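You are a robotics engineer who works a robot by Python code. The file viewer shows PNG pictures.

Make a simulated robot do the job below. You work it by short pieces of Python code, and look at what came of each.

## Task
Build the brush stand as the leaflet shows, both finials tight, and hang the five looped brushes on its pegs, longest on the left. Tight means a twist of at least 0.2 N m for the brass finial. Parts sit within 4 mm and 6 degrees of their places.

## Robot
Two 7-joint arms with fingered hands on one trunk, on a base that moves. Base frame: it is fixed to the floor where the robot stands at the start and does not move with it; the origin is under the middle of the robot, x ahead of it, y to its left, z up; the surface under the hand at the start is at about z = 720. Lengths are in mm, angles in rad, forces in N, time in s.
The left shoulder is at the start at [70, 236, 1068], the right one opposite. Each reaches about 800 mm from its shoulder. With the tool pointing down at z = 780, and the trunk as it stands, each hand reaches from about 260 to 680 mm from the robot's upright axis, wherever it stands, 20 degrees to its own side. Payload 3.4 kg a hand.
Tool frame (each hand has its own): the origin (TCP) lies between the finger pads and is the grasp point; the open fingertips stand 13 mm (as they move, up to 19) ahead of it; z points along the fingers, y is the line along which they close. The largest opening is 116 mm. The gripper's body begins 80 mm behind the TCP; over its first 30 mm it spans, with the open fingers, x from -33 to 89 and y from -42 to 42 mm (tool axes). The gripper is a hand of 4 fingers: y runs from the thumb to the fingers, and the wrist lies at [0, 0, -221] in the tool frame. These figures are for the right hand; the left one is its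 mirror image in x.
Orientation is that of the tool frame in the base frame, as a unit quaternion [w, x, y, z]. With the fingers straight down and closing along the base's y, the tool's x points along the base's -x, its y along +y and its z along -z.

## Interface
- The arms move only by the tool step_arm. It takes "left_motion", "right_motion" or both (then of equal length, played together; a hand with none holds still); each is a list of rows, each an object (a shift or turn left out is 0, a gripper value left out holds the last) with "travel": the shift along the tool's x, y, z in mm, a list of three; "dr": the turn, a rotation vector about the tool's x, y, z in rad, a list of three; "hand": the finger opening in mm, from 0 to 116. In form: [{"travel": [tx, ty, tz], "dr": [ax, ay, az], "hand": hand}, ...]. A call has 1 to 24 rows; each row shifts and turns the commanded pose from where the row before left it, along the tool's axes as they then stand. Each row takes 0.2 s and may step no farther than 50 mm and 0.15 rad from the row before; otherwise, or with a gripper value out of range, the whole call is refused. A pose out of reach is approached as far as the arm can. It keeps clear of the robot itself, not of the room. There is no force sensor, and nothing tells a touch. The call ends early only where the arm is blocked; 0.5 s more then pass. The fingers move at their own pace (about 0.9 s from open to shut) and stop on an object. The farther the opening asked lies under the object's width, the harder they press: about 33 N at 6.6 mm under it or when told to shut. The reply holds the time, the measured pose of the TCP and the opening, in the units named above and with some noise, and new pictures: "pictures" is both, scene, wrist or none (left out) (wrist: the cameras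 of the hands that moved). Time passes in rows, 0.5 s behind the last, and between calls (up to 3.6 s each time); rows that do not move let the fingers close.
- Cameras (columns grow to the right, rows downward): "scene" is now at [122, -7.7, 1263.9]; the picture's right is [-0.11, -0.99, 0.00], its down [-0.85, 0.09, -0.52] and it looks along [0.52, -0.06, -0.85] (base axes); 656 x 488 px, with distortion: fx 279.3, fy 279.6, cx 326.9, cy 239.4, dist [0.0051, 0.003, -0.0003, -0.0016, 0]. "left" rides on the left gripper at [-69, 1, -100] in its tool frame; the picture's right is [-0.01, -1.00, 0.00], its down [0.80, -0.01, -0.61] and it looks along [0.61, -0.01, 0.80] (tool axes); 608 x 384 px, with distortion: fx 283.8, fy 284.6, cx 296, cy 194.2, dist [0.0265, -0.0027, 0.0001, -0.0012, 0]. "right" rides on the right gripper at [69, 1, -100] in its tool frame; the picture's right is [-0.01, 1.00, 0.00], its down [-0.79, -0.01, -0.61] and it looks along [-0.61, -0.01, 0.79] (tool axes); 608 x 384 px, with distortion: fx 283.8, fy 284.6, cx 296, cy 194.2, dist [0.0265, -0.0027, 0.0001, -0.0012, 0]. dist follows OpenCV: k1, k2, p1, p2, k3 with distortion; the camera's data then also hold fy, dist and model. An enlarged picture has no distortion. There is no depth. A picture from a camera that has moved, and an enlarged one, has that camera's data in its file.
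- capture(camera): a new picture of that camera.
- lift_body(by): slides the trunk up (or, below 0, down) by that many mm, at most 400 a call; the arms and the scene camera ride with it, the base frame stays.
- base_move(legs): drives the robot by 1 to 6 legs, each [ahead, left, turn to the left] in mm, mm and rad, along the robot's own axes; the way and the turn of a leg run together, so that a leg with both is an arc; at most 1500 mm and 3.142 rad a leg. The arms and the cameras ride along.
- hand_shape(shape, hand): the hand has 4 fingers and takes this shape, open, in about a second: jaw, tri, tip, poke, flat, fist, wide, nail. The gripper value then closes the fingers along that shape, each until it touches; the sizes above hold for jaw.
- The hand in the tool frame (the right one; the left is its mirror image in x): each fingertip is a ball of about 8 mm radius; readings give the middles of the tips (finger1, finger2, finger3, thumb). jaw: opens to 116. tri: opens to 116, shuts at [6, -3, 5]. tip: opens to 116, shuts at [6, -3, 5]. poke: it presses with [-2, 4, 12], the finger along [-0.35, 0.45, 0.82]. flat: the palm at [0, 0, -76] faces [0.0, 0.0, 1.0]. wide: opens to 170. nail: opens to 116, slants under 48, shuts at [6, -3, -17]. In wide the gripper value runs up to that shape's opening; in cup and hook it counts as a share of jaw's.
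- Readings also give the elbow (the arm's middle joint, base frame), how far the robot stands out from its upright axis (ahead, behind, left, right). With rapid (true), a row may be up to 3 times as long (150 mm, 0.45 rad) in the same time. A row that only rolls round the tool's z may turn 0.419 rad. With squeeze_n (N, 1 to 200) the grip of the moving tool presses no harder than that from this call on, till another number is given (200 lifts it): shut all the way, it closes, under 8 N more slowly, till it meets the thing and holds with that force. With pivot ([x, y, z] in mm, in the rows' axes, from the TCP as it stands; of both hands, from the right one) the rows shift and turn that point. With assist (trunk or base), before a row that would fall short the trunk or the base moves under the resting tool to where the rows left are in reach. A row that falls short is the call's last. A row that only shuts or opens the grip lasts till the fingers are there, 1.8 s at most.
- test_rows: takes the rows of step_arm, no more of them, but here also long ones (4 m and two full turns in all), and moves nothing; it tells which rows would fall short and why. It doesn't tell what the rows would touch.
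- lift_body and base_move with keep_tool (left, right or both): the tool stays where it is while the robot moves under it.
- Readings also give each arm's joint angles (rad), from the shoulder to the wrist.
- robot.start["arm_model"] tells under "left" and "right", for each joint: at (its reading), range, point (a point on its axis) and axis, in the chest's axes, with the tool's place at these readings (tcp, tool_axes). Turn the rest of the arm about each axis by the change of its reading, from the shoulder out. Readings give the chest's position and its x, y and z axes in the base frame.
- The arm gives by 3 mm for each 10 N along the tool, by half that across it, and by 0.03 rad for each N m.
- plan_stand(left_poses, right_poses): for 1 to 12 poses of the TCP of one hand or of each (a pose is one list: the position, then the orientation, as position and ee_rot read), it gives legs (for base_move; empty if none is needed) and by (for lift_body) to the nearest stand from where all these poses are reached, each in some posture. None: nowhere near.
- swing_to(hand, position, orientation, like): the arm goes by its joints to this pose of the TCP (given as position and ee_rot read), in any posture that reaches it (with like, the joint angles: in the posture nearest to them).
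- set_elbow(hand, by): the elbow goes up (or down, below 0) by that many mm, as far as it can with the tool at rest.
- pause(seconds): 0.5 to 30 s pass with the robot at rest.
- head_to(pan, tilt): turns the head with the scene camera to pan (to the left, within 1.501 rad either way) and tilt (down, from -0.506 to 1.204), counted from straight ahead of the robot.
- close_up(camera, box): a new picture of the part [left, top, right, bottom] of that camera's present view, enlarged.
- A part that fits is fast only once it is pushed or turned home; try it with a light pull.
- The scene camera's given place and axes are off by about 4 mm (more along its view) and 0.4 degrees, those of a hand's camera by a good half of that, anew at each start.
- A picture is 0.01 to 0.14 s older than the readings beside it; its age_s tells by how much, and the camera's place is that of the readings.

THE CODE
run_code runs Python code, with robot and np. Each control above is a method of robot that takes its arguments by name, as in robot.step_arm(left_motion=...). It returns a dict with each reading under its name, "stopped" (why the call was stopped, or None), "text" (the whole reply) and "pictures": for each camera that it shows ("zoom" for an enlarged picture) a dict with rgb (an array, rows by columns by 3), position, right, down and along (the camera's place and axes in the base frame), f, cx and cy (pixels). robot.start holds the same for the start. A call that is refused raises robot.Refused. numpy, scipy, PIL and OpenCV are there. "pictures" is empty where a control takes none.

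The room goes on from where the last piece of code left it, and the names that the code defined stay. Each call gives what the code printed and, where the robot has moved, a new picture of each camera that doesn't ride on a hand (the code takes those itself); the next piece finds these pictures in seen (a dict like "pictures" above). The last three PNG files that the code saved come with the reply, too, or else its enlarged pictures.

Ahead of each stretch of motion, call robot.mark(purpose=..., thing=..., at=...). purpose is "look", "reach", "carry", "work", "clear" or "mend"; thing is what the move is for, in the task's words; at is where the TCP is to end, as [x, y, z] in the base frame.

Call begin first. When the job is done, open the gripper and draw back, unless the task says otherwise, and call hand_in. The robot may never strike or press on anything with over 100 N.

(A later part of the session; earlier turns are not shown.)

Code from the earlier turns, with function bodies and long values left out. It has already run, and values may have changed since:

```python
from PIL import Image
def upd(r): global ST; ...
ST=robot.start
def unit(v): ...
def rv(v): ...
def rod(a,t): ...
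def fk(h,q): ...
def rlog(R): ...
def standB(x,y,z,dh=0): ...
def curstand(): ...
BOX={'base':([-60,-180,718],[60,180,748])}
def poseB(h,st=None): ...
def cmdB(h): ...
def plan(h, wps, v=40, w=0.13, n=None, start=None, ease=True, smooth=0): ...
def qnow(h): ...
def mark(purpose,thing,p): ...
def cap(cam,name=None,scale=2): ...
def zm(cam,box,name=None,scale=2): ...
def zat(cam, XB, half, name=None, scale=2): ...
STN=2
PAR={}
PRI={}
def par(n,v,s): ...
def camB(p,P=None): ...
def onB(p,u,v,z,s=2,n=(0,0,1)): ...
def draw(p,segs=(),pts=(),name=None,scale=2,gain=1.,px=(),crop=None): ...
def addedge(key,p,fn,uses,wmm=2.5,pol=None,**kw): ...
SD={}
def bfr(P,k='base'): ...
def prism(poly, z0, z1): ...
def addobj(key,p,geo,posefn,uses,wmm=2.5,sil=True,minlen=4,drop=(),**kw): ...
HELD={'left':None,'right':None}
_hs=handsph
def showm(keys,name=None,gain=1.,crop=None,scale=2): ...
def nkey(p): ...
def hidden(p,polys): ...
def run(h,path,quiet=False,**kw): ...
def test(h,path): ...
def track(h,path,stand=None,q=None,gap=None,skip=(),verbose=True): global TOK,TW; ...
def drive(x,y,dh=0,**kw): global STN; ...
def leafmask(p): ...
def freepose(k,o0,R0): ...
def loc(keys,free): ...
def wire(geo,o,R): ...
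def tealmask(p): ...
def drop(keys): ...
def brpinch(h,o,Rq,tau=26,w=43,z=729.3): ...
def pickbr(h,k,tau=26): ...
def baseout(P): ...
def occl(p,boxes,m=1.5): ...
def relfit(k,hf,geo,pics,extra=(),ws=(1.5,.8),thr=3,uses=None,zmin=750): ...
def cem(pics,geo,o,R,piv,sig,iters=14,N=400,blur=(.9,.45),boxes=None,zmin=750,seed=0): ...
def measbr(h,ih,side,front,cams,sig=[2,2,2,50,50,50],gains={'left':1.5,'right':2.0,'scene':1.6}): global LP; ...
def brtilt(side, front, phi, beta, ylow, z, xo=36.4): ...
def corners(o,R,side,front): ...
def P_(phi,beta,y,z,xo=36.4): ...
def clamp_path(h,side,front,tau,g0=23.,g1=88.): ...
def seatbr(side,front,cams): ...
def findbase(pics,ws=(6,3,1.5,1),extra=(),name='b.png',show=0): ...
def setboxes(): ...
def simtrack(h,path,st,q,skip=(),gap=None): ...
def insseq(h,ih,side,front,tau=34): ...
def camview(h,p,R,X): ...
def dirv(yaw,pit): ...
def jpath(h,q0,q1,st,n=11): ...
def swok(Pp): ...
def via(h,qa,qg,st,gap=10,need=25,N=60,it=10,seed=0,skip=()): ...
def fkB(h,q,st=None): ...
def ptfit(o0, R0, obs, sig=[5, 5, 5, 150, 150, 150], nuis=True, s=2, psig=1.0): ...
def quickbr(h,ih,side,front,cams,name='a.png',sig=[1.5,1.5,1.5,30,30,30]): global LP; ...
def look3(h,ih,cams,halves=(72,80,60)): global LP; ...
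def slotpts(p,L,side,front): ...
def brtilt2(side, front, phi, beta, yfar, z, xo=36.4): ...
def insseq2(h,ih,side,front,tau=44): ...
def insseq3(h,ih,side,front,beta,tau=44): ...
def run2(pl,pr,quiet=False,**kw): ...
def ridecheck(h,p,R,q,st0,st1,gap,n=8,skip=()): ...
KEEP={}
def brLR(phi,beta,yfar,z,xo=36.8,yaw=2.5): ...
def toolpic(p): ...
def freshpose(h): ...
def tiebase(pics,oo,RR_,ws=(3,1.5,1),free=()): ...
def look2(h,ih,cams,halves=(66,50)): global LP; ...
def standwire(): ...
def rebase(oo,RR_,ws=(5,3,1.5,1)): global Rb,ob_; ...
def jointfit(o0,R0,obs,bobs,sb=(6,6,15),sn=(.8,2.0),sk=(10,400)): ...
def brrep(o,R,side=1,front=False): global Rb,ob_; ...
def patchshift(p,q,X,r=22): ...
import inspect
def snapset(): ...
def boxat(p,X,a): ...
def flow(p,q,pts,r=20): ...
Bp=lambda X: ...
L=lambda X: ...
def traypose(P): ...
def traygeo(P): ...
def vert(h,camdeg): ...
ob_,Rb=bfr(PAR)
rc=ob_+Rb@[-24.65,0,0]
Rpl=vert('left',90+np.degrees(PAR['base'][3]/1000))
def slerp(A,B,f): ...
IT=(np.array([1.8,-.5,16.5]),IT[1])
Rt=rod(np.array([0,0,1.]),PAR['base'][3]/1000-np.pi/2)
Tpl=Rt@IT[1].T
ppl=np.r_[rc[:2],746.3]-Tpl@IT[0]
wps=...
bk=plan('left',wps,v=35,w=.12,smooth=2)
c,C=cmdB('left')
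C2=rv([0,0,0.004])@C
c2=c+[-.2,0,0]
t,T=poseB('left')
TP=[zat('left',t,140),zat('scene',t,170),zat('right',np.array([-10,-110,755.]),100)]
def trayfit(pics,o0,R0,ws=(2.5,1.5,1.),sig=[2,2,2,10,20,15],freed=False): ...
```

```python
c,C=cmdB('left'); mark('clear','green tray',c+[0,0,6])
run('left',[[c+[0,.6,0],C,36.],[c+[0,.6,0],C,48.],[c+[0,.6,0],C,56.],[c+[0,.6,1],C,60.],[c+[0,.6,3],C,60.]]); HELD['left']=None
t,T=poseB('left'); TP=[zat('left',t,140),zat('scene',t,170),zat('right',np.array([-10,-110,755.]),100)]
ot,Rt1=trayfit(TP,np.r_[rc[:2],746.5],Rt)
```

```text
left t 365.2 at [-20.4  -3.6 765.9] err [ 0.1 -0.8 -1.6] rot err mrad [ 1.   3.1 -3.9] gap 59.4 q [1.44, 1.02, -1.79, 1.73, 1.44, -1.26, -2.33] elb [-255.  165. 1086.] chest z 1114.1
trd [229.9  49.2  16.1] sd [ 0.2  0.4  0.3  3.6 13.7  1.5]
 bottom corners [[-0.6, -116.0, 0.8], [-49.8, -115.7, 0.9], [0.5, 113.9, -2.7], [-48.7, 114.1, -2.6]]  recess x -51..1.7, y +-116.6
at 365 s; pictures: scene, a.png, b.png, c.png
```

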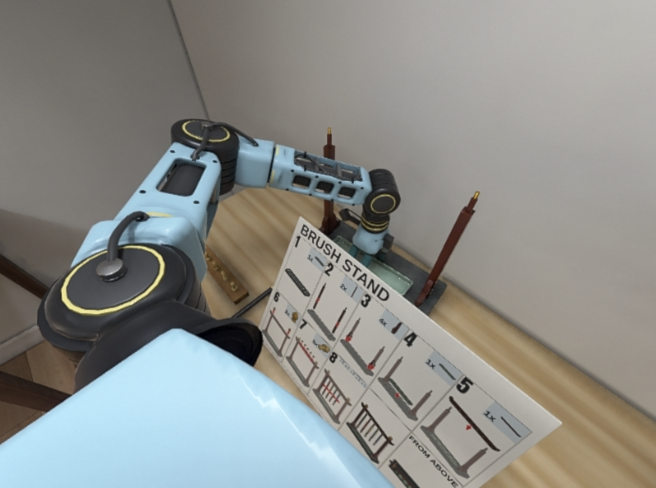

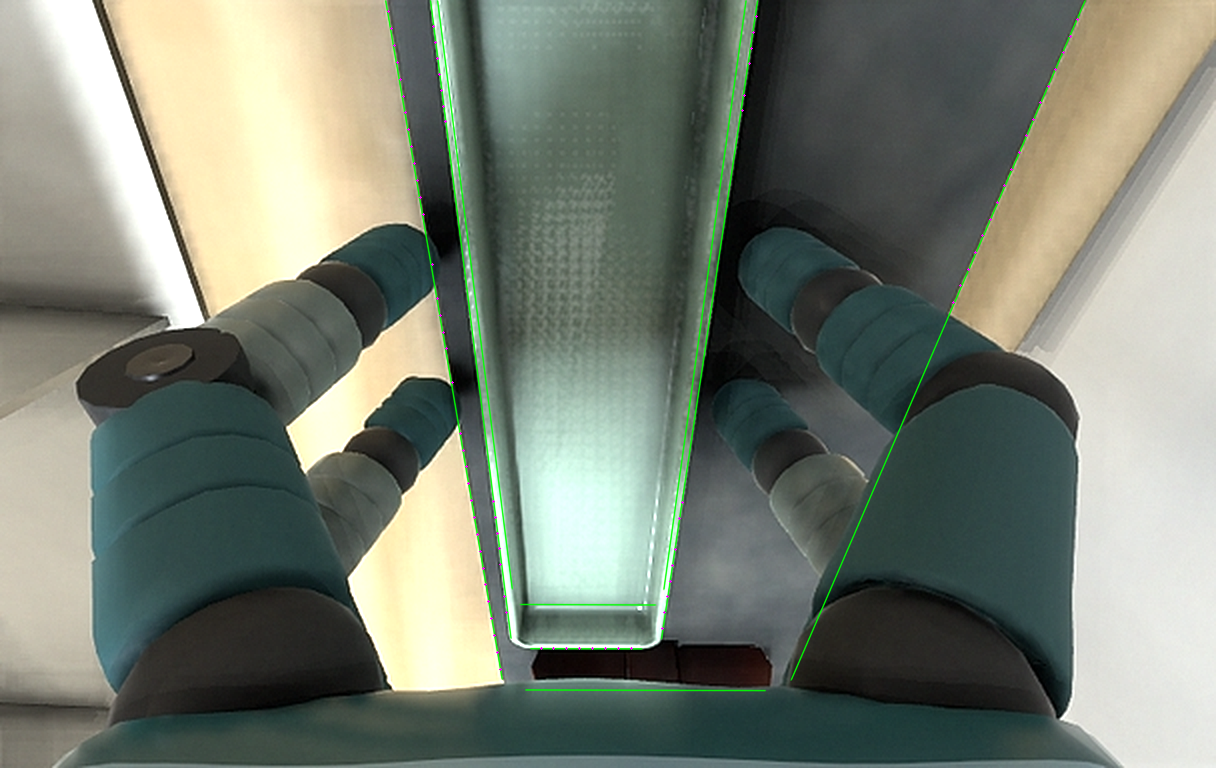

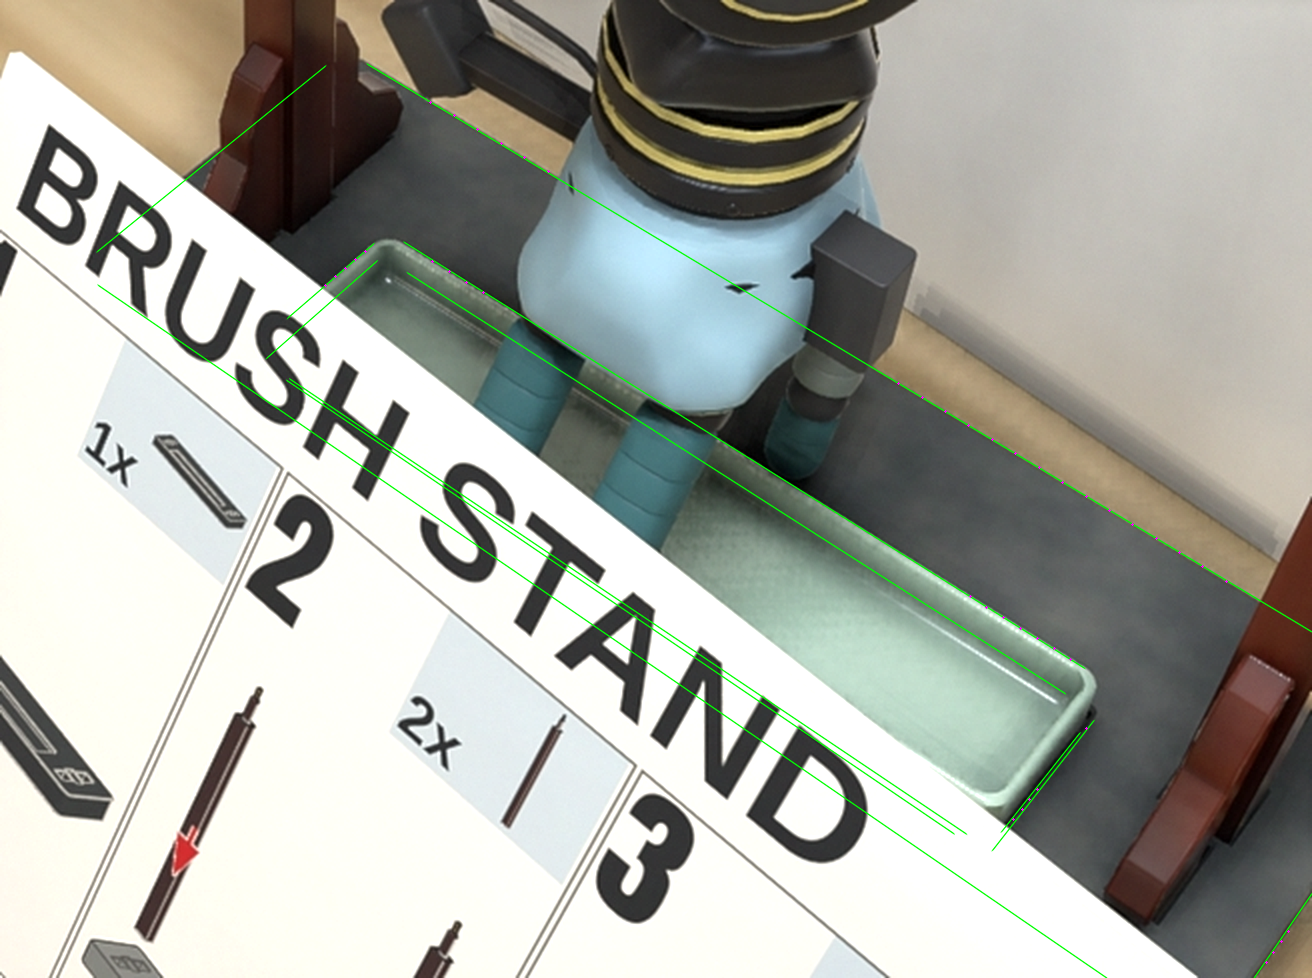

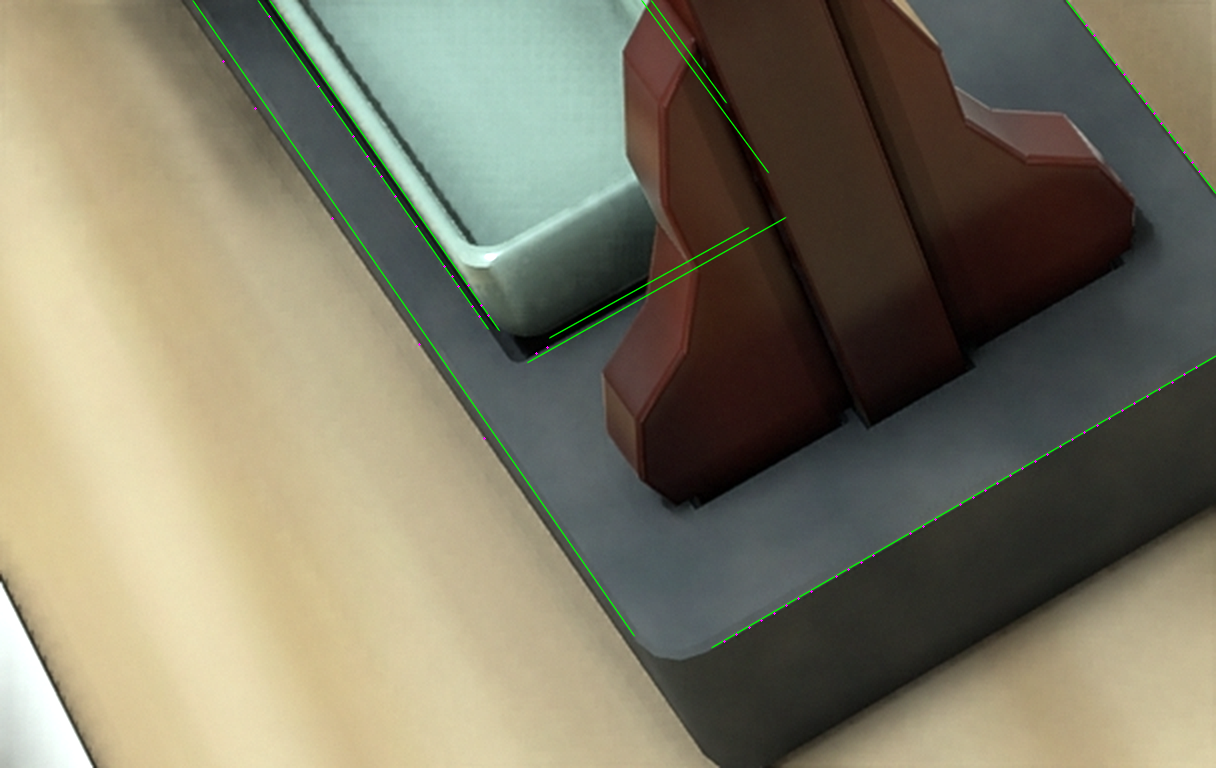

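```python
c,C=cmdB('left'); c=np.r_[c[:2],765.]; d=Rb@[0,1,0]; mark('mend','green tray, slide off the rim into the recess',c+3.2*d)
run('left',[[c,C,52.],[c,C,46.],[c,C,44.],[c,C,44.],[c+1.5*d,C,44.],[c+3.2*d+[0,0,-.5],C,44.],[c+3.4*d+[0,0,-1],C,44.],[c+3.4*d+[0,0,-1],C,44.],[c+3.4*d+[0,0,-1],C,52.],[c+3.4*d+[0,0,0],C,60.],[c+3.4*d+[0,0,3],C,60.]],squeeze_n=9)
t,T=poseB('left'); TP=[zat('left',t,140),zat('scene',t,170),zat('right',np.array([-10,-110,755.]),100)]
ot,Rt1=trayfit(TP,np.r_[rc[:2],746.5],Rt)
```

```text
left t 368.5 at [-20.    0.4 766.9] err [ 0.8 -0.2 -1.1] rot err mrad [ 1.   3.1 -3.9] gap 59.3 q [1.44, 1.03, -1.79, 1.73, 1.44, -1.26, -2.34] elb [-257.  169. 1086.] chest z 1114.1
trd [229.9  49.2  16.1] sd [ 0.2  0.4  0.3  3.8 14.5  2. ]
 bottom corners [[0.3, -114.3, -4.0], [-48.9, -114.4, -3.7], [0.3, 115.5, -3.0], [-48.9, 115.5, -2.7]]  recess x -51..1.7, y +-116.6
at 368 s; pictures: scene, a.png, b.png, c.png
```

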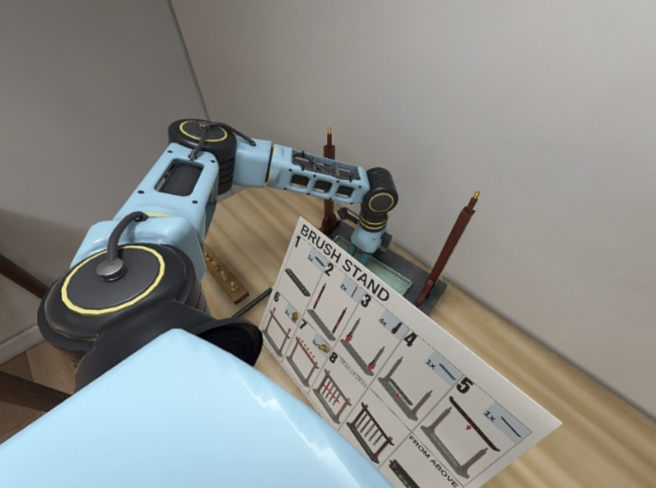

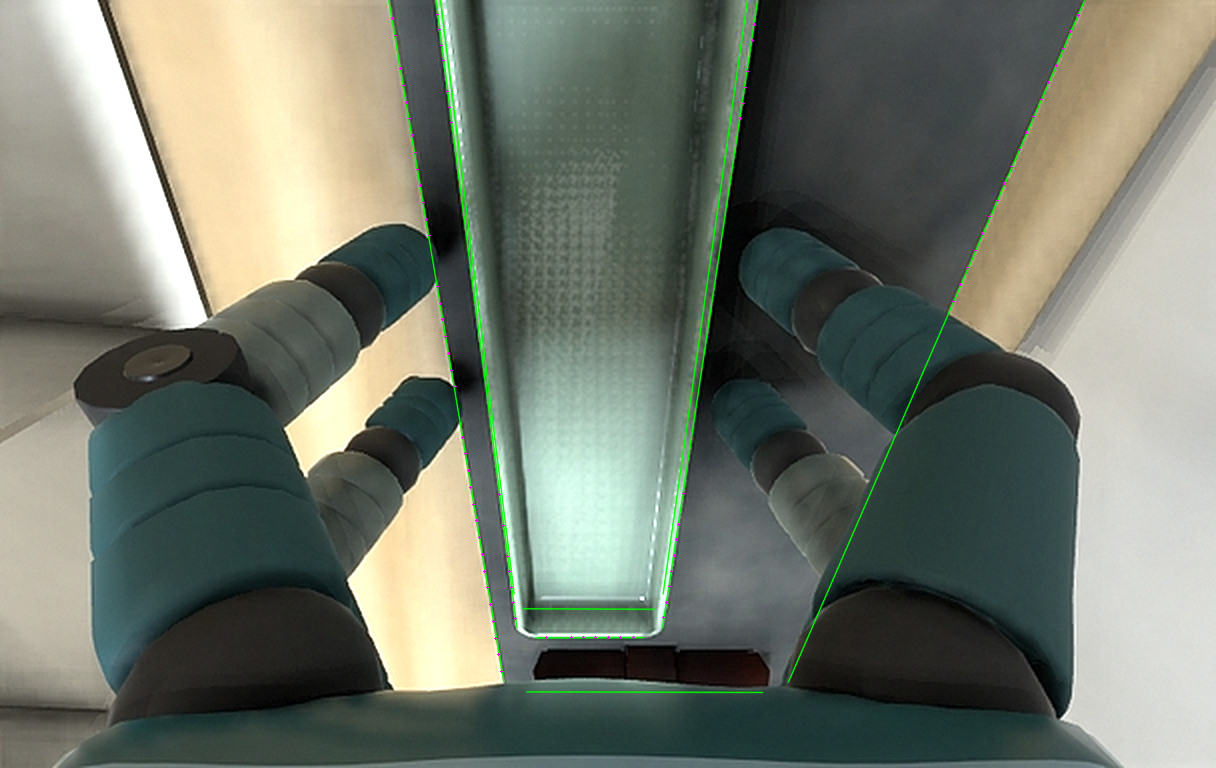

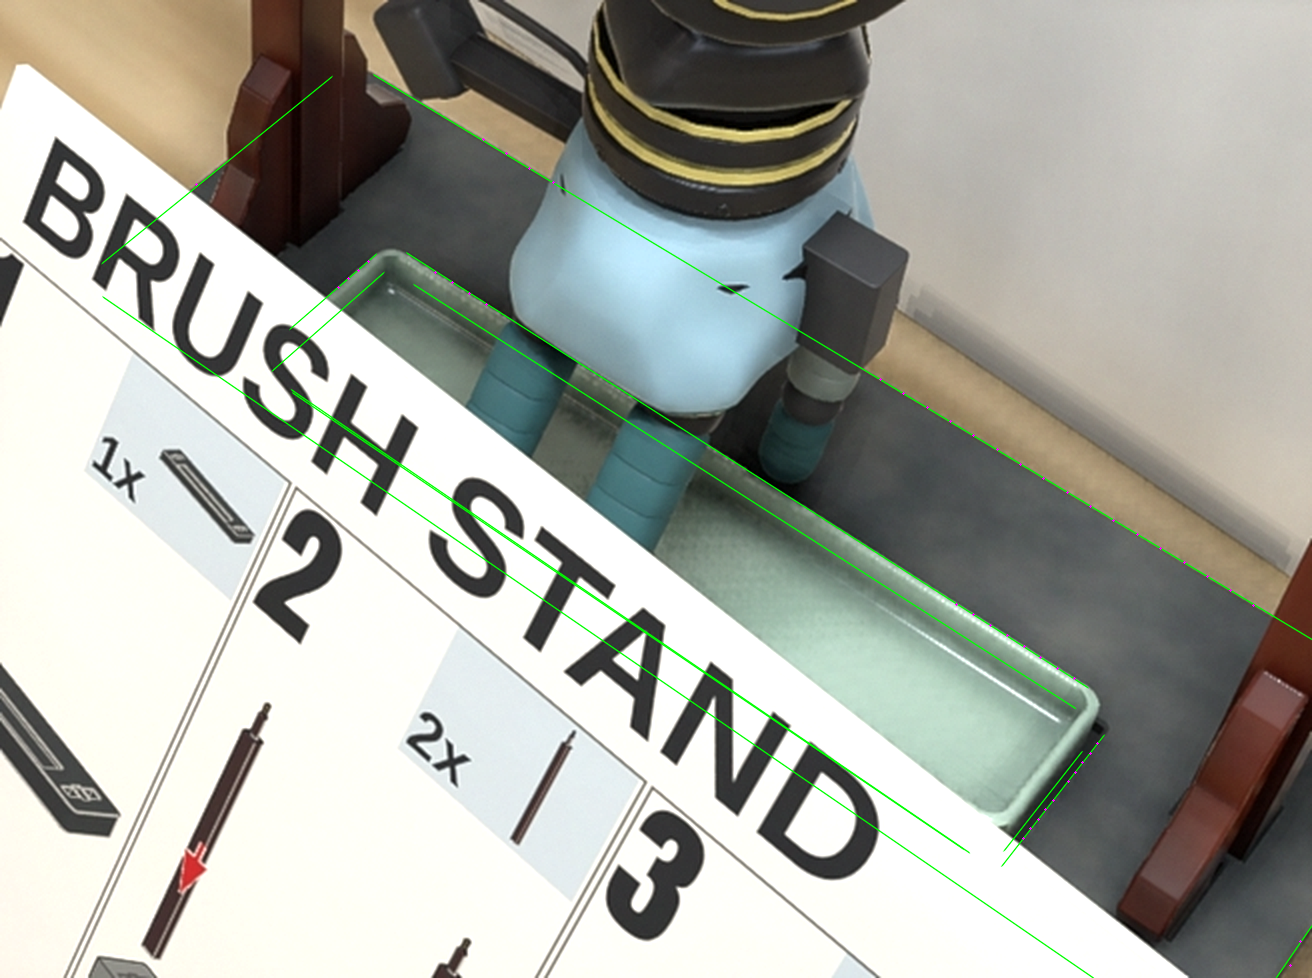

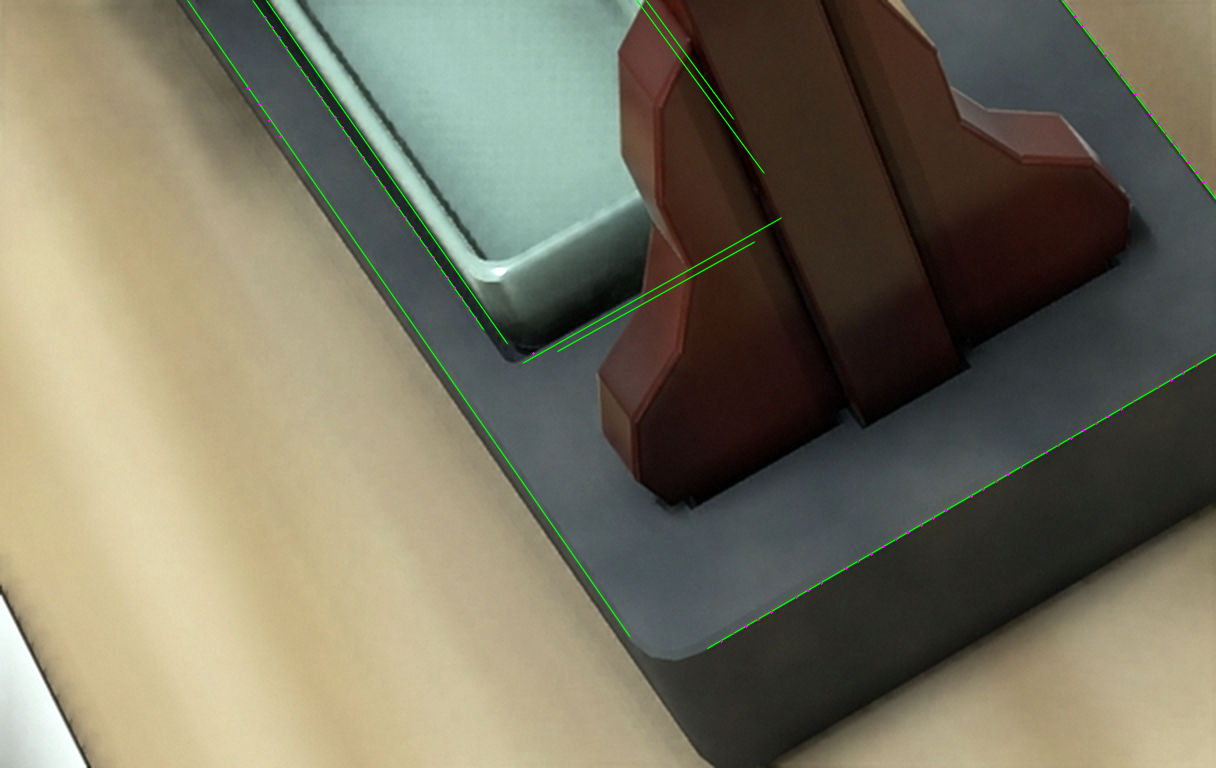

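```python
print({k:(type(v).__name__, v['cam'] if isinstance(v,dict) and 'cam' in v else None) for k,v in KEEP.items()})
BOX['tray']=(np.array([-55,-122,746.]),np.array([16,116,763.]))
ims=[draw(KEEP[k],scale=1.3,gain=1.4) for k in ('rail','railL','railR')]
Image.fromarray(ims[0]).save('a.png'); Image.fromarray(np.hstack(ims[1:])).save('b.png')
zm('scene',[345,330,565,488],'c.png',2)
```

```text
{'railR': ('dict', 'scene'), 'railL': ('dict', 'scene'), 'rail': ('dict', 'scene'), 'finR': ('dict', 'scene'), 'finL': ('dict', 'scene'), 'brushes': ('dict', 'scene'), 'loops': ('dict', 'scene'), 'black': ('dict', 'scene'), 'railLcam': ('dict', 'left')}
at 368 s; pictures: a.png, b.png, c.png
```

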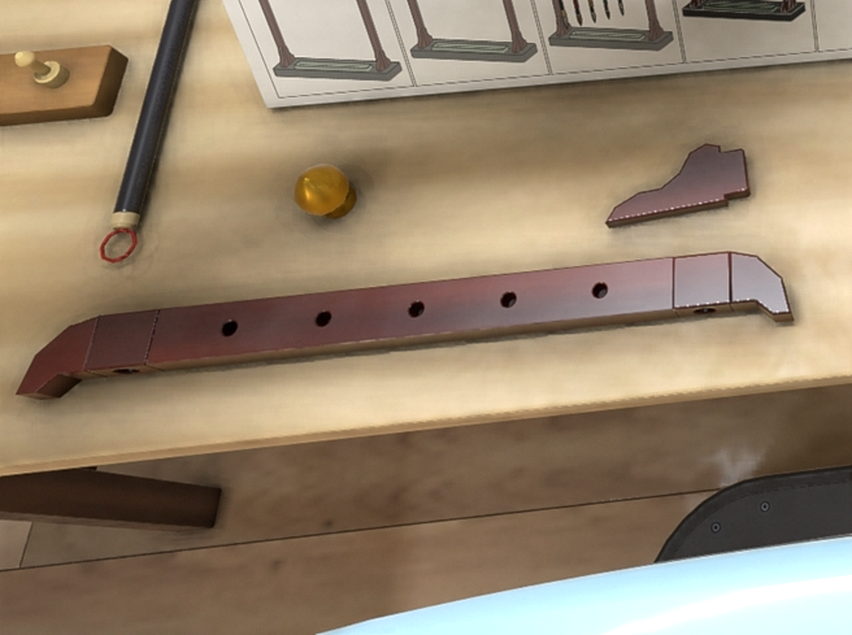

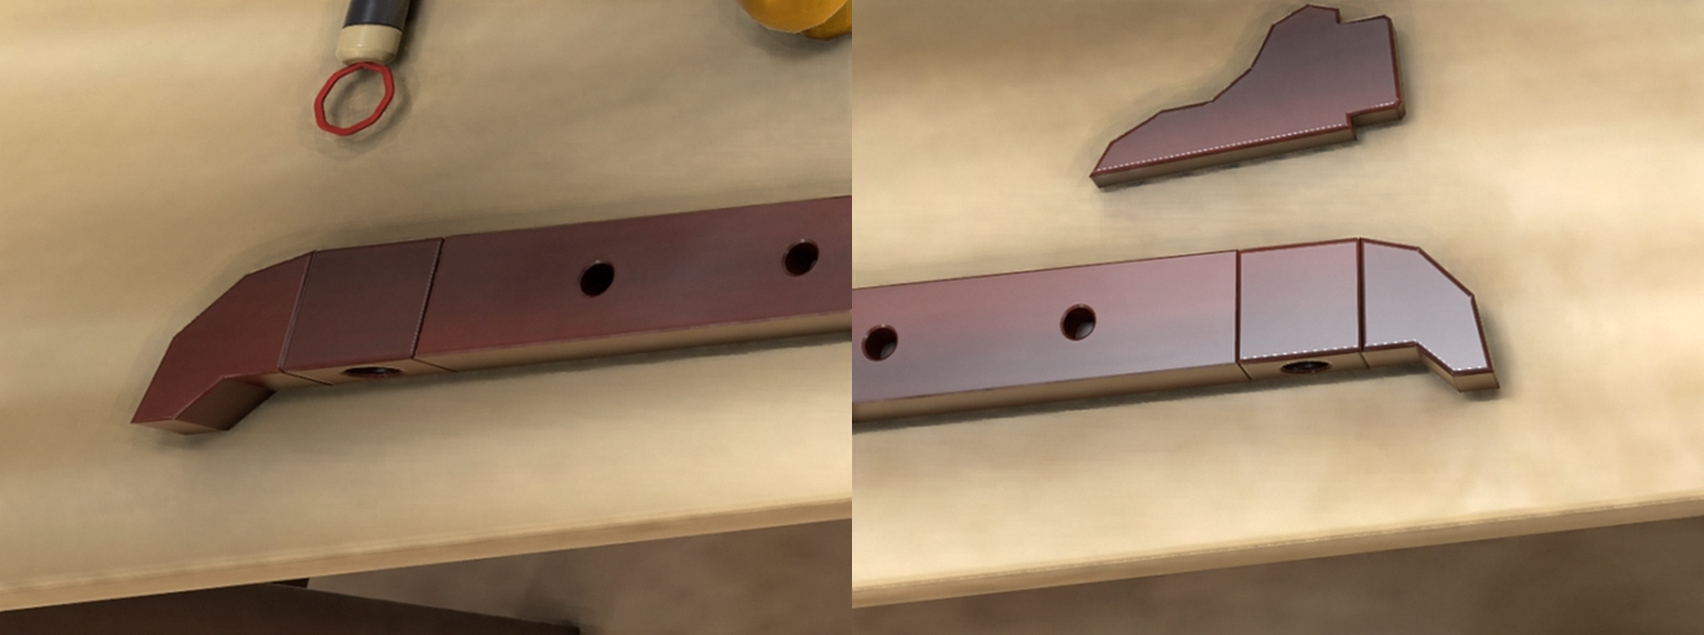

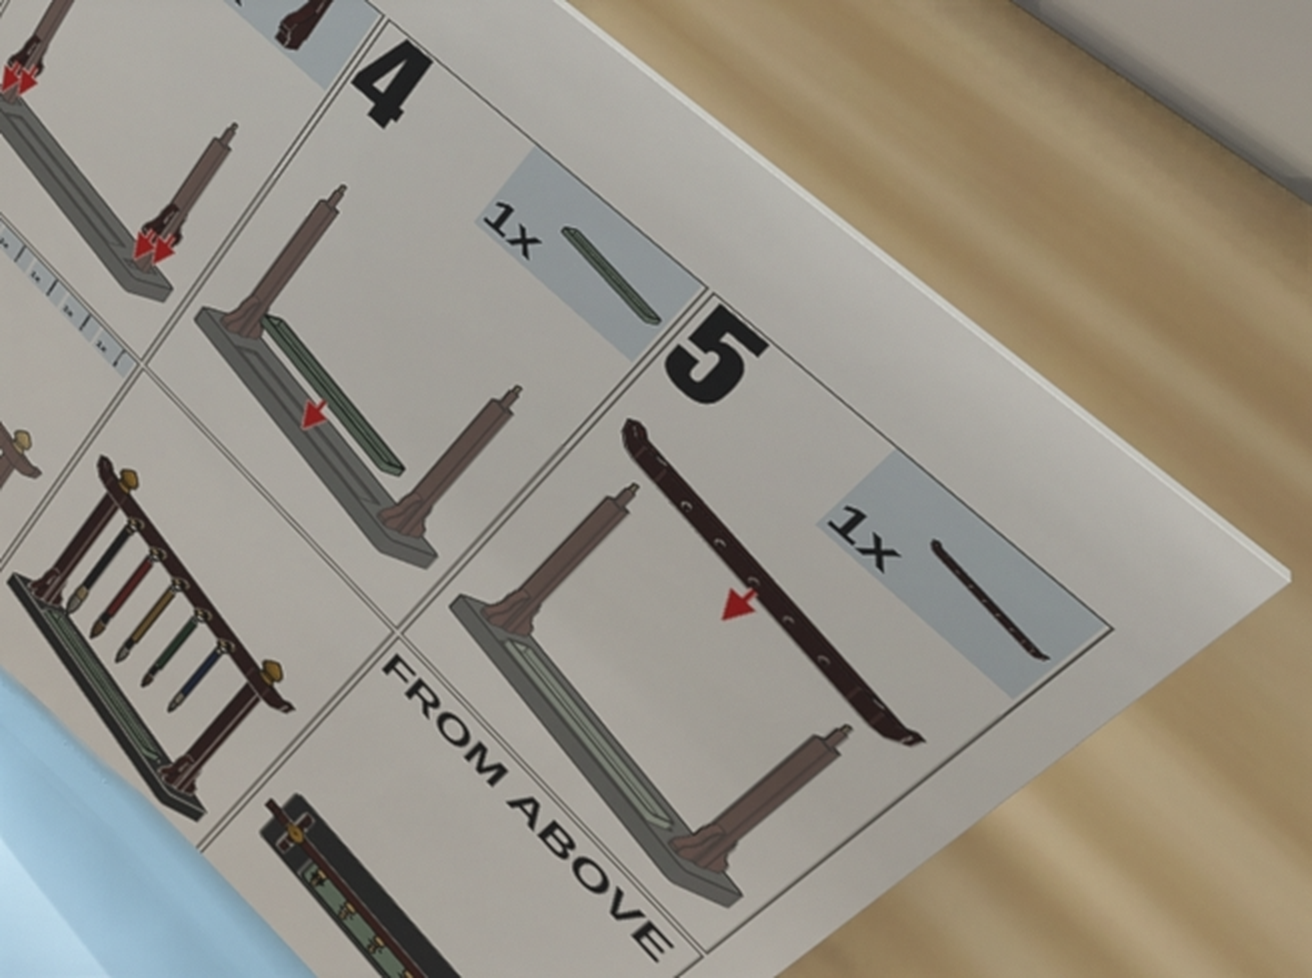

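```python
print(ST['chest position'], camB(cap('scene'))[0], curstand()[0]); print([ (k,ST[k]) for k in ST if 'stands' in k or 'robot' in k])
pL,pR,pM=KEEP['railL'],KEEP['railR'],KEEP['rail']
s=1.3
def on(p,u,v,z): return onB(p,u,v,z,s=1.3)
top=735
L={'tip out':(132,421),'tip in':(175,421),'in knee':(221,378),'up blk out':(278,371),'up blk in':(414,358),'lo blk in':(443,238),'lo blk out':(313,251),'lo knee':(246,276),'lo knee2':(173,339),'hole':(597,278),'hole2':(801,257)}
Rr={'tip out':(1491,370),'tip in':(1454,374),'in knee':(1419,346),'up blk out':(1362,350),'up blk in':(1239,362),'lo blk in':(1238,251),'lo blk out':(1360,238),'lo knee':(1420,247),'lo knee2':(1474,294),'hole':(1078,322),'hole2':(880,343)}
PL={k:on(pL,*u,top) for k,u in L.items()}; PR={k:on(pR,u[0]-852,u[1],top) for k,u in Rr.items()}
ctr=(PL['up blk in']+PR['up blk in']+PL['lo blk in']+PR['lo blk in'])/4; ay=unit(PL['up blk in']+PL['lo blk in']-PR['up blk in']-PR['lo blk in']); au=np.cross([0,0,1],ay)
print(ctr,np.degrees(np.arctan2(ay[0],ay[1])))
for k in L: print(k,[round((PL[k]-ctr)@a,1) for a in (ay,au)],[round((PR[k]-ctr)@a,1) for a in (ay,au)])
# top-face hole
for p,us in ((pL,((343,373),(402,370))),(pR,((1280-852,369),(1330-852,365)))):
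    X=[onB(p,*u,ctr+au*12.5,s=1.3,n=au) for u in us]; print([[round((x-ctr)@a,1) for a in (ay,np.array([0,0,1]))] for x in X])
print('thick',[(onB(p,*u,ctr+au*12.5,s=1.3,n=au)-ctr).round(1) for p,u in ((pL,(436,371)),(pR,(1250-852,379)))])
```

```text
[257.6, -364.8, 1114.1] [-382.5 -232.5 1326.8] [-485.4 -290.7 1114.1]
[('robot x, y, heading', [257.3, -362.2, 0.13]), ('stands out', [537.0, 263.0, 525.0, 572.0])]
[-451.5  -54.7  735. ] 0.1494663850817514
tip out [np.float64(197.9), np.float64(21.4)] [np.float64(-197.7), np.float64(21.8)]
tip in [np.float64(187.9), np.float64(22.5)] [np.float64(-188.6), np.float64(21.8)]
in knee [np.float64(180.1), np.float64(13.8)] [np.float64(-180.3), np.float64(14.3)]
up blk out [np.float64(167.2), np.float64(13.6)] [np.float64(-166.4), np.float64(13.8)]
up blk in [np.float64(135.9), np.float64(13.9)] [np.float64(-136.3), np.float64(13.6)]
lo blk in [np.float64(136.3), np.float64(-13.9)] [np.float64(-135.9), np.float64(-13.6)]
lo blk out [np.float64(166.9), np.float64(-13.9)] [np.float64(-166.4), np.float64(-13.7)]
lo knee [np.float64(181.3), np.float64(-9.6)] [np.float64(-181.4), np.float64(-9.9)]
lo knee2 [np.float64(194.2), np.float64(3.6)] [np.float64(-194.4), np.float64(3.1)]
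hole [np.float64(96.8), np.float64(-0.4)] [np.float64(-96.6), np.float64(-0.1)]
hole2 [np.float64(48.6), np.float64(-0.4)] [np.float64(-48.3), np.float64(-0.0)]
[[np.float64(160.7), np.float64(-13.3)], [np.float64(148.8), np.float64(-16.6)]]
[[np.float64(-143.7), np.float64(-16.3)], [np.float64(-156.0), np.float64(-17.6)]]
thick [array([-12.1, 143.6, -21.3]), array([ -12.9, -134.9,  -23.6])]
at 368 s; pictures: none, as the robot has not moved
```

```python
par('rld',[13.7,10.,150.,48.1],[.6,1.2,.6,.3])
def railpoly(P):
    h=P['rld'][0]; r=[(165.3,-h),(180.1,-9.7),(193,3.3),(196.4,21.5),(187,21.9),(179,h+.2),(165.3,h)]
    return r+[(-a,b) for a,b in r[::-1]]
def railgeo(P): return prism(railpoly(P),-P['rld'][1],P['rld'][1])
RAILS=np.array([[a,0,0,17] for a in np.linspace(-170,170,15)]+[[s*188,12,0,16] for s in (1,-1)],float)
def heldsph(h,ih,S): HELD[h]=np.c_[ih[0]+S[:,:3]@ih[1].T,S[:,3]]
def armsph(h,q,st,gap=40):
    p,R,J,_=fk(h,q); J=st[0]+J@st[1].T; p=st[0]+st[1]@p; R=st[1]@R; t=np.linspace(0,1,9)[:,None]; H=_hs(h,gap)
    A=np.r_[np.c_[J[5]+t*(J[3]-J[5]),np.linspace(42,55,9)],np.c_[J[3]+t*(J[1]-J[3]),np.linspace(58,75,9)]]
    return A,np.c_[p+H[:,:3]@R.T,H[:,3]]
def sphd(A,B): return (np.linalg.norm(A[:,None,:3]-B[None,:,:3],axis=2)-A[:,None,3]-B[None,:,3]).min()
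def selfclear(h,path,Q,st,qo):
    o='right' if h=='left' else 'left'; Ao,Ho=armsph(o,qo,st,60); w={'trunk':999,'own':999,'other':999,'hand-other':999}
    for (p,R,g),q in zip(path,Q):
        A,H=armsph(h,q,st,g); w['hand-other']=min(w['hand-other'],sphd(np.r_[H,A[:9]],np.r_[Ao,Ho]))
        if HELD[h] is None: continue
        S=np.c_[p+HELD[h][:,:3]@R.T,HELD[h][:,3]]
        w['trunk']=min(w['trunk'],(np.linalg.norm(S[:,:2]-st[0][:2],axis=1)-170-S[:,3]).min()); w['own']=min(w['own'],sphd(S,A)); w['other']=min(w['other'],sphd(S,np.r_[Ao,Ho]))
    return {k:round(v) for k,v in w.items()}
orl=np.array([-452.,-55.5,729.]); Rrl=np.array([[0,1,0],[-1,0,0],[0,0,1.]]).T
ob_,Rb=bfr(PAR); Rrs=np.stack([-Rb[:,1],[0,0,1],-Rb[:,0]],1); ors=ob_+[0,0,1027.7-ob_[2]]
# left hand up, then ride
c,C=cmdB('left'); up=plan('left',[(np.array([-24,0,900.]),C,50.),(np.array([-50,-10,1010.]),vert('left',92),50.),(np.array([-110,-30,1060.]),vert('left',90),50.)],v=40,smooth=2); qL=track('left',up)
st0=curstand(); stA=standB(-700,-57,st0[0][2])
print('ride L',ridecheck('left',up[-1][0],up[-1][1],qL,st0,stA,50)); print('ride R',ridecheck('right',*poseB('right'),qnow('right'),st0,stA,60)); print(poseB('right')[1].round(2))
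pL0=up[-1][0]+stA[0]-st0[0]
for cam in (90,-90):
  for sgn in (1,-1):
    Tp=vert('left',cam); tp=orl+[0,0,6]; ih=(Tp.T@(orl-tp),Tp.T@Rrl); HELD['left']=None
    a=plan('left',[(tp+[0,30,130],Tp,50.),(tp,Tp,50.)],start=(pL0,up[-1][1]),v=40); r1=simtrack('left',a,stA,qL)
    heldsph('left',ih,RAILS); Ts=Rrs@ih[1].T; ts=ors-Ts@ih[0]
    def Rf(pit,roll): return rv([0,0,(PAR['base'][3]/1000)*(1-pit/90)])@rv([0,-np.radians(90-pit),0])@Tp@rv([0,0,sgn*np.radians(roll)])
    W=[(tp+[0,0,110],Tp,20.),(np.array([-400,-20,960.]),Rf(80,15),20.),(np.array([-310,0,1090.]),Rf(60,60),20.),(np.array([-220,0,1135.]),Rf(35,120),20.),(np.array([-120,0,1125.]),Rf(12,165),20.),(ts+[-30,0,68],Rf(0,180),20.),(ts+[0,0,50],Ts,20.),(ts+[0,0,8],Ts,20.)]
    b=plan('left',W,start=(tp,Tp),v=40,smooth=2); r2=simtrack('left',b,stA,r1[3][-1],skip=('table',))
    print(cam,sgn,r1[:3],r1[3][-1].round(2)); print('    ',r2[:3],r2[3][-1].round(2),len(b),selfclear('left',b,r2[3],stA,qnow('right')))
HELD['left']=None
```

```text
track 10 rows; ik fails [] end q [1.96, 1.15, -1.45, 2.04, 1.94, -1.91, -2.19] {'leaf': (29, 'fore', 0), 'base': (31, 'hand', 0), 'postL': (43, 'hand', 0), 'tray': (17, 'hand', 0)}
ride L {'leaf': (59, 'hand', np.float64(0.14))}
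ride R {'leaf': (46, 'hand', np.float64(0.86))}
[[ 0.3  0.9  0.4]
 [ 0.6 -0.5  0.7]
 [ 0.8 -0.  -0.6]]
90 1 (True, np.float64(0.1), {'table': (4, 'hand', 12)}) [ 1.4  0.2 -2.   2.1  1.2 -1.2 -1.2]
     (False, np.float64(0.0), {'leaf': (15, 'hand', 33), 'postL': (-17, 'held', 33), 'postR': (-17, 'held', 33)}) [ 2.9 -0.4 -2.6  2.1  0.8 -1.  -3. ] 34 {'trunk': 61, 'own': 141, 'other': 166, 'hand-other': 161}
90 -1 (True, np.float64(0.1), {'table': (4, 'hand', 12)}) [ 1.4  0.2 -2.   2.1  1.2 -1.2 -1.2]
     (True, np.float64(0.19), {'leaf': (15, 'hand', 33), 'postL': (-17, 'held', 33), 'postR': (-17, 'held', 33)}) [ 1.6  0.3 -1.8  1.5 -0.1 -1.3  1.8] 34 {'trunk': 61, 'own': 126, 'other': 83, 'hand-other': 179}
-90 1 (False, np.float64(0.0), {'table': (4, 'hand', 28)}) [ 2.2 -0.4 -2.5  2.1 -1.4  0.4 -1.1]
     (False, np.float64(0.0), {'leaf': (15, 'hand', 33), 'postL': (-17, 'held', 33), 'postR': (-17, 'held', 33)}) [ 2.9 -0.4 -2.6  2.1 -2.3  1.  -3. ] 34 {'trunk': 61, 'own': 141, 'other': 166, 'hand-other': 182}
-90 -1 (False, np.float64(0.0), {'table': (4, 'hand', 28)}) [ 2.2 -0.4 -2.5  2.1 -1.4  0.4 -1.1]
     (True, np.float64(0.0), {'leaf': (15, 'hand', 33), 'postL': (-17, 'held', 33), 'postR': (-17, 'held', 33)}) [ 2.1 -0.1 -2.6  1.5 -2.7  1.1  2.4] 34 {'trunk': 61, 'own': 130, 'other': 83, 'hand-other': 193}
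at 368 s; pictures: none, as the robot has not moved
```

```python
assert test('left',up)
mark('clear','green tray',up[-1][0]); run('left',up,squeeze_n=25)
mark('reach','rail',orl+[0,0,6]); drive(-700,-57)
upd(robot.head_to(pan=0.0,tilt=0.85))
p=cap('scene'); draw(p,wire(railgeo(PAR),orl,Rrl),name='a.png',scale=2)
RP=[zat('scene',orl+[0,130,0],110),zat('scene',orl+[0,-130,0],110)]
for p,n in zip(RP,'bc'): draw(p,wire(railgeo(PAR),orl,Rrl),name=n+'.png',scale=2,gain=1.3)
```

```text
every row is in reach
left t 371.1 at [-110.7  -33.1 1058.5] err [-0.7 -3.1 -1.5] rot err mrad [1.5 1.3 3.9] gap 50.5 q [1.99, 1.16, -1.48, 2.05, 1.96, -1.91, -2.17] elb [-296.  187. 1171.] chest z 1112.6
stand [-707.1  -60.3 1111.6] [0.5 2.3 8.3]
left t 373.9 at [-333.6  200.7 1057. ] err [0. 0. 0.] rot err mrad [0. 0. 0.] gap 50.5 q [1.99, 1.15, -1.48, 2.05, 1.96, -1.91, -2.17] elb [-518.  417. 1169.] chest z 1111.6
right t 373.9 at [-239.9 -307.6 1058.4] err [0. 0. 0.] rot err mrad [0. 0. 0.] gap 59.8 q [0.84, 1.5, -0.53, 1.99, -1.01, 1.13, -2.17] elb [-590. -568. 1107.] chest z 1111.6
at 375 s; pictures: scene, a.png, b.png, c.png
```

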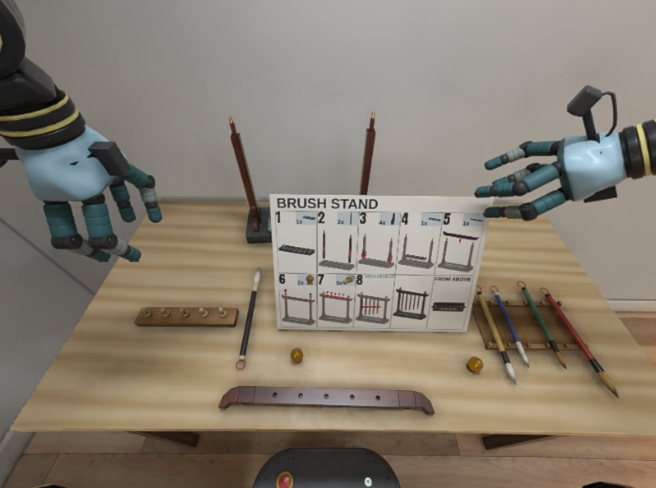

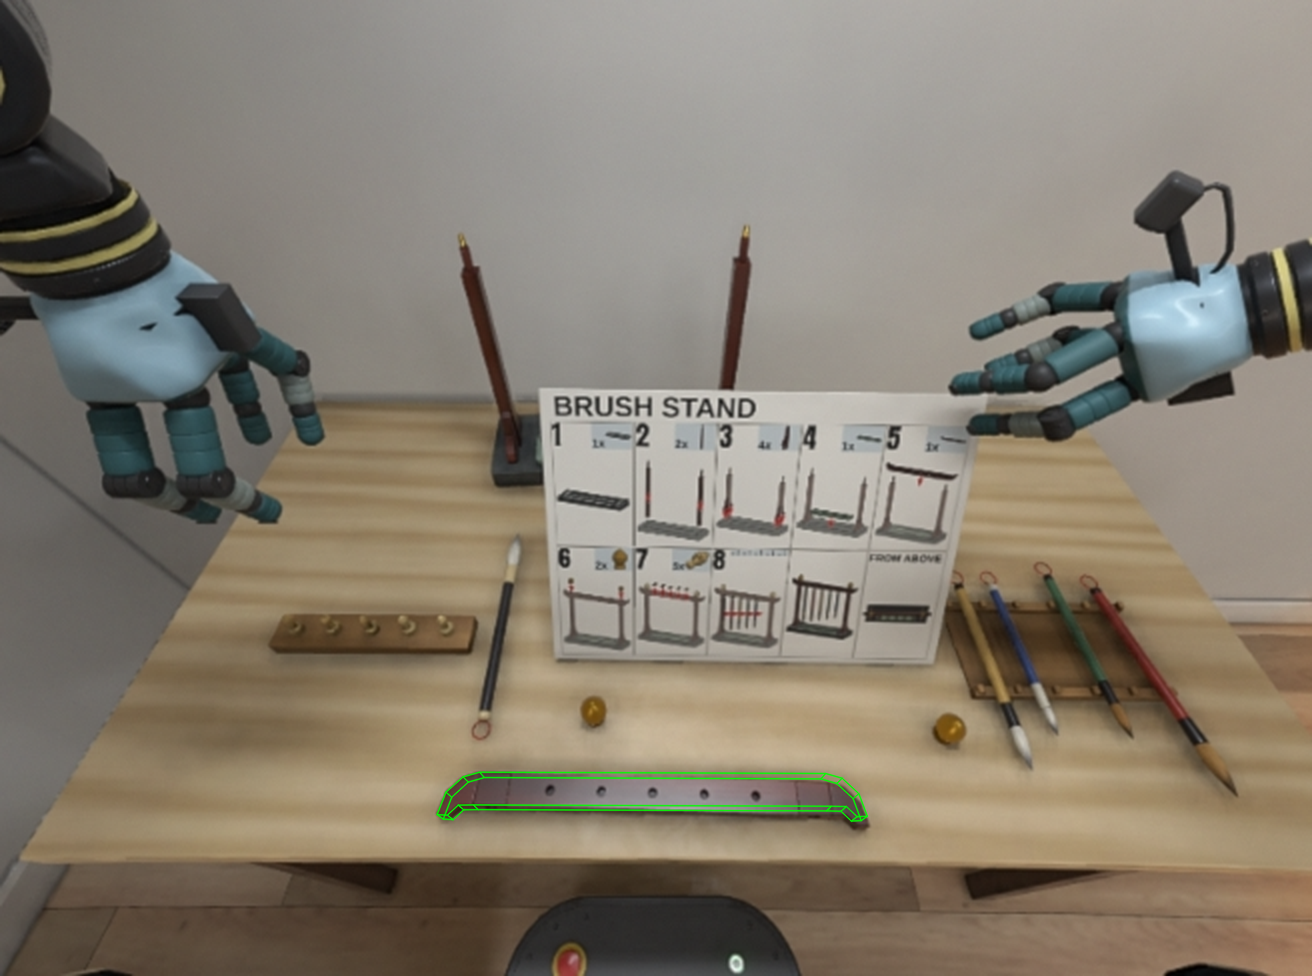

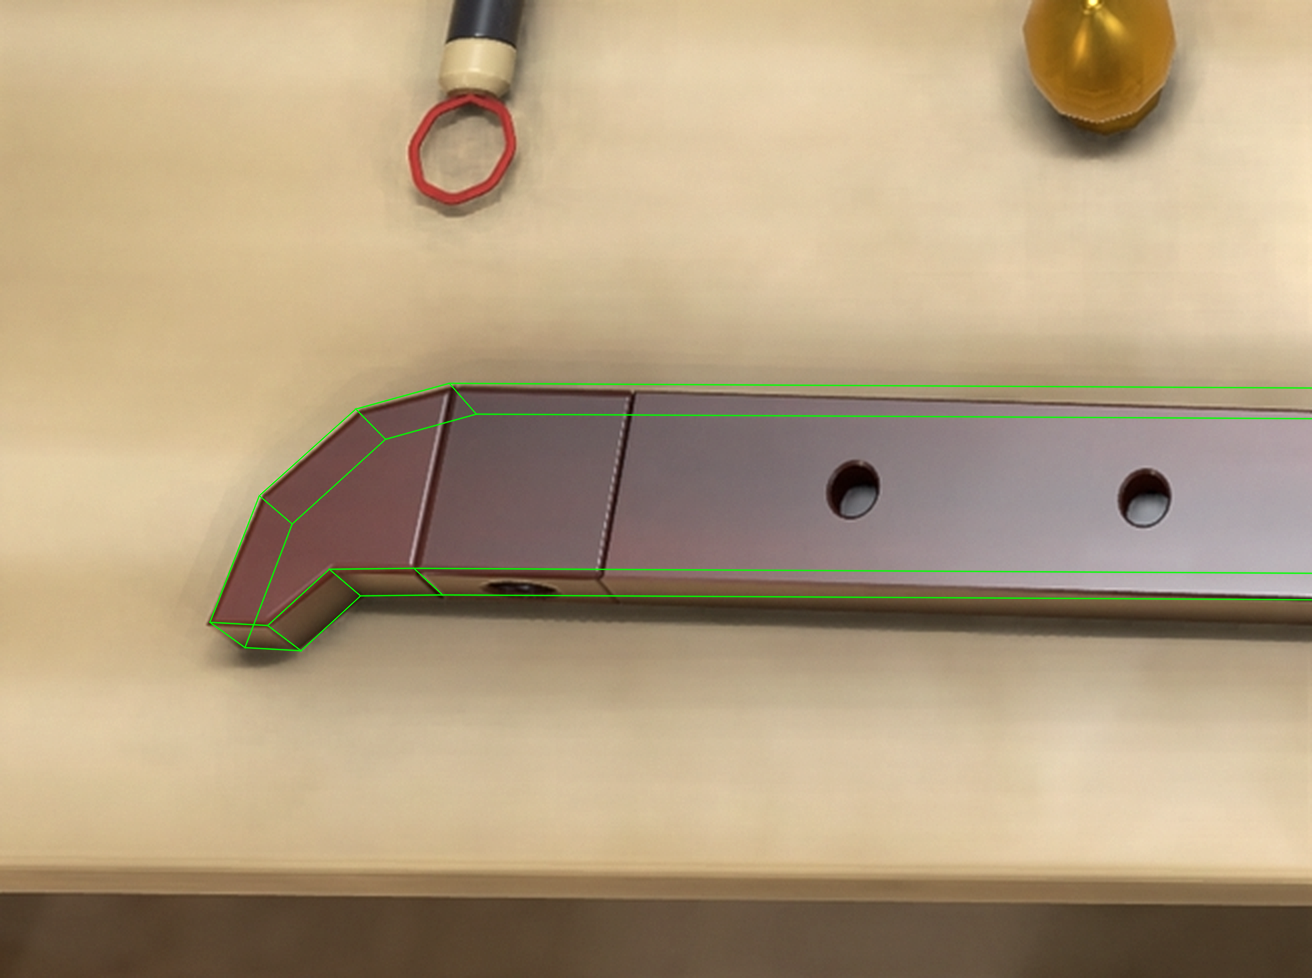

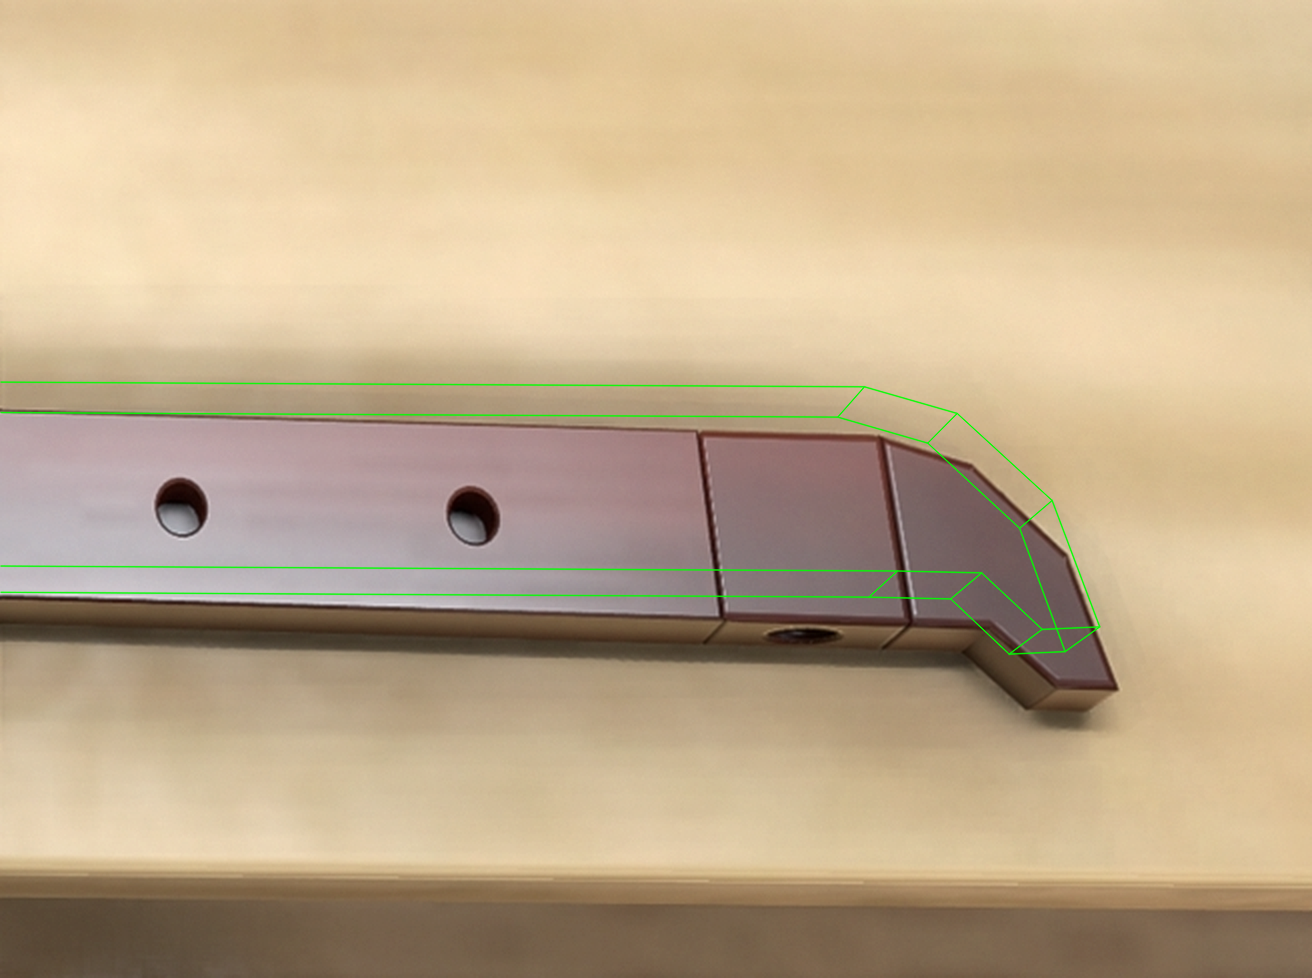

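```python
print(STN,[k for k in PAR if not k.startswith('n_')])
p=zat('scene',[0,0,950],260); draw(p,standwire() if not inspect.signature(standwire).parameters else standwire(PAR),name='a.png',scale=2)
```

```text
7 ['scene', 'left', 'right', 'pt_btip', 'pt_bloop', 'pt_rh0', 'pt_rh1', 'pt_rh2', 'pt_rh3', 'pt_rh4', 'pt_leafTL', 'pt_leafTR', 'pt_leafBL', 'pt_br2', 'pt_br1', 'pt_br4', 'pt_br3', 'pt_p2bf', 'pt_p2bb', 'pt_p2sb', 'pt_p1sl', 'pt_p1sr', 'pt_p1tip', 'pt_p1bl', 'pt_p1br', 'pt_peg0', 'pt_peg1', 'pt_peg2', 'pt_peg3', 'pt_peg4', 'base', 'bdim', 'tab', 'pdim', 'post1', 'post2', 'post1b', 'ih1', 'ih2', 'ps1_30.3', 'tmp', 'ih3', 'ps1_44.6', 'ir1', 'ir2', 'ir3', 'brp', 'brt', 'br2', 'k', 'br4', 'br1', 'br3', 'bout', 'tray', 'trd', 'rld']
at 375 s; pictures: a.png
```

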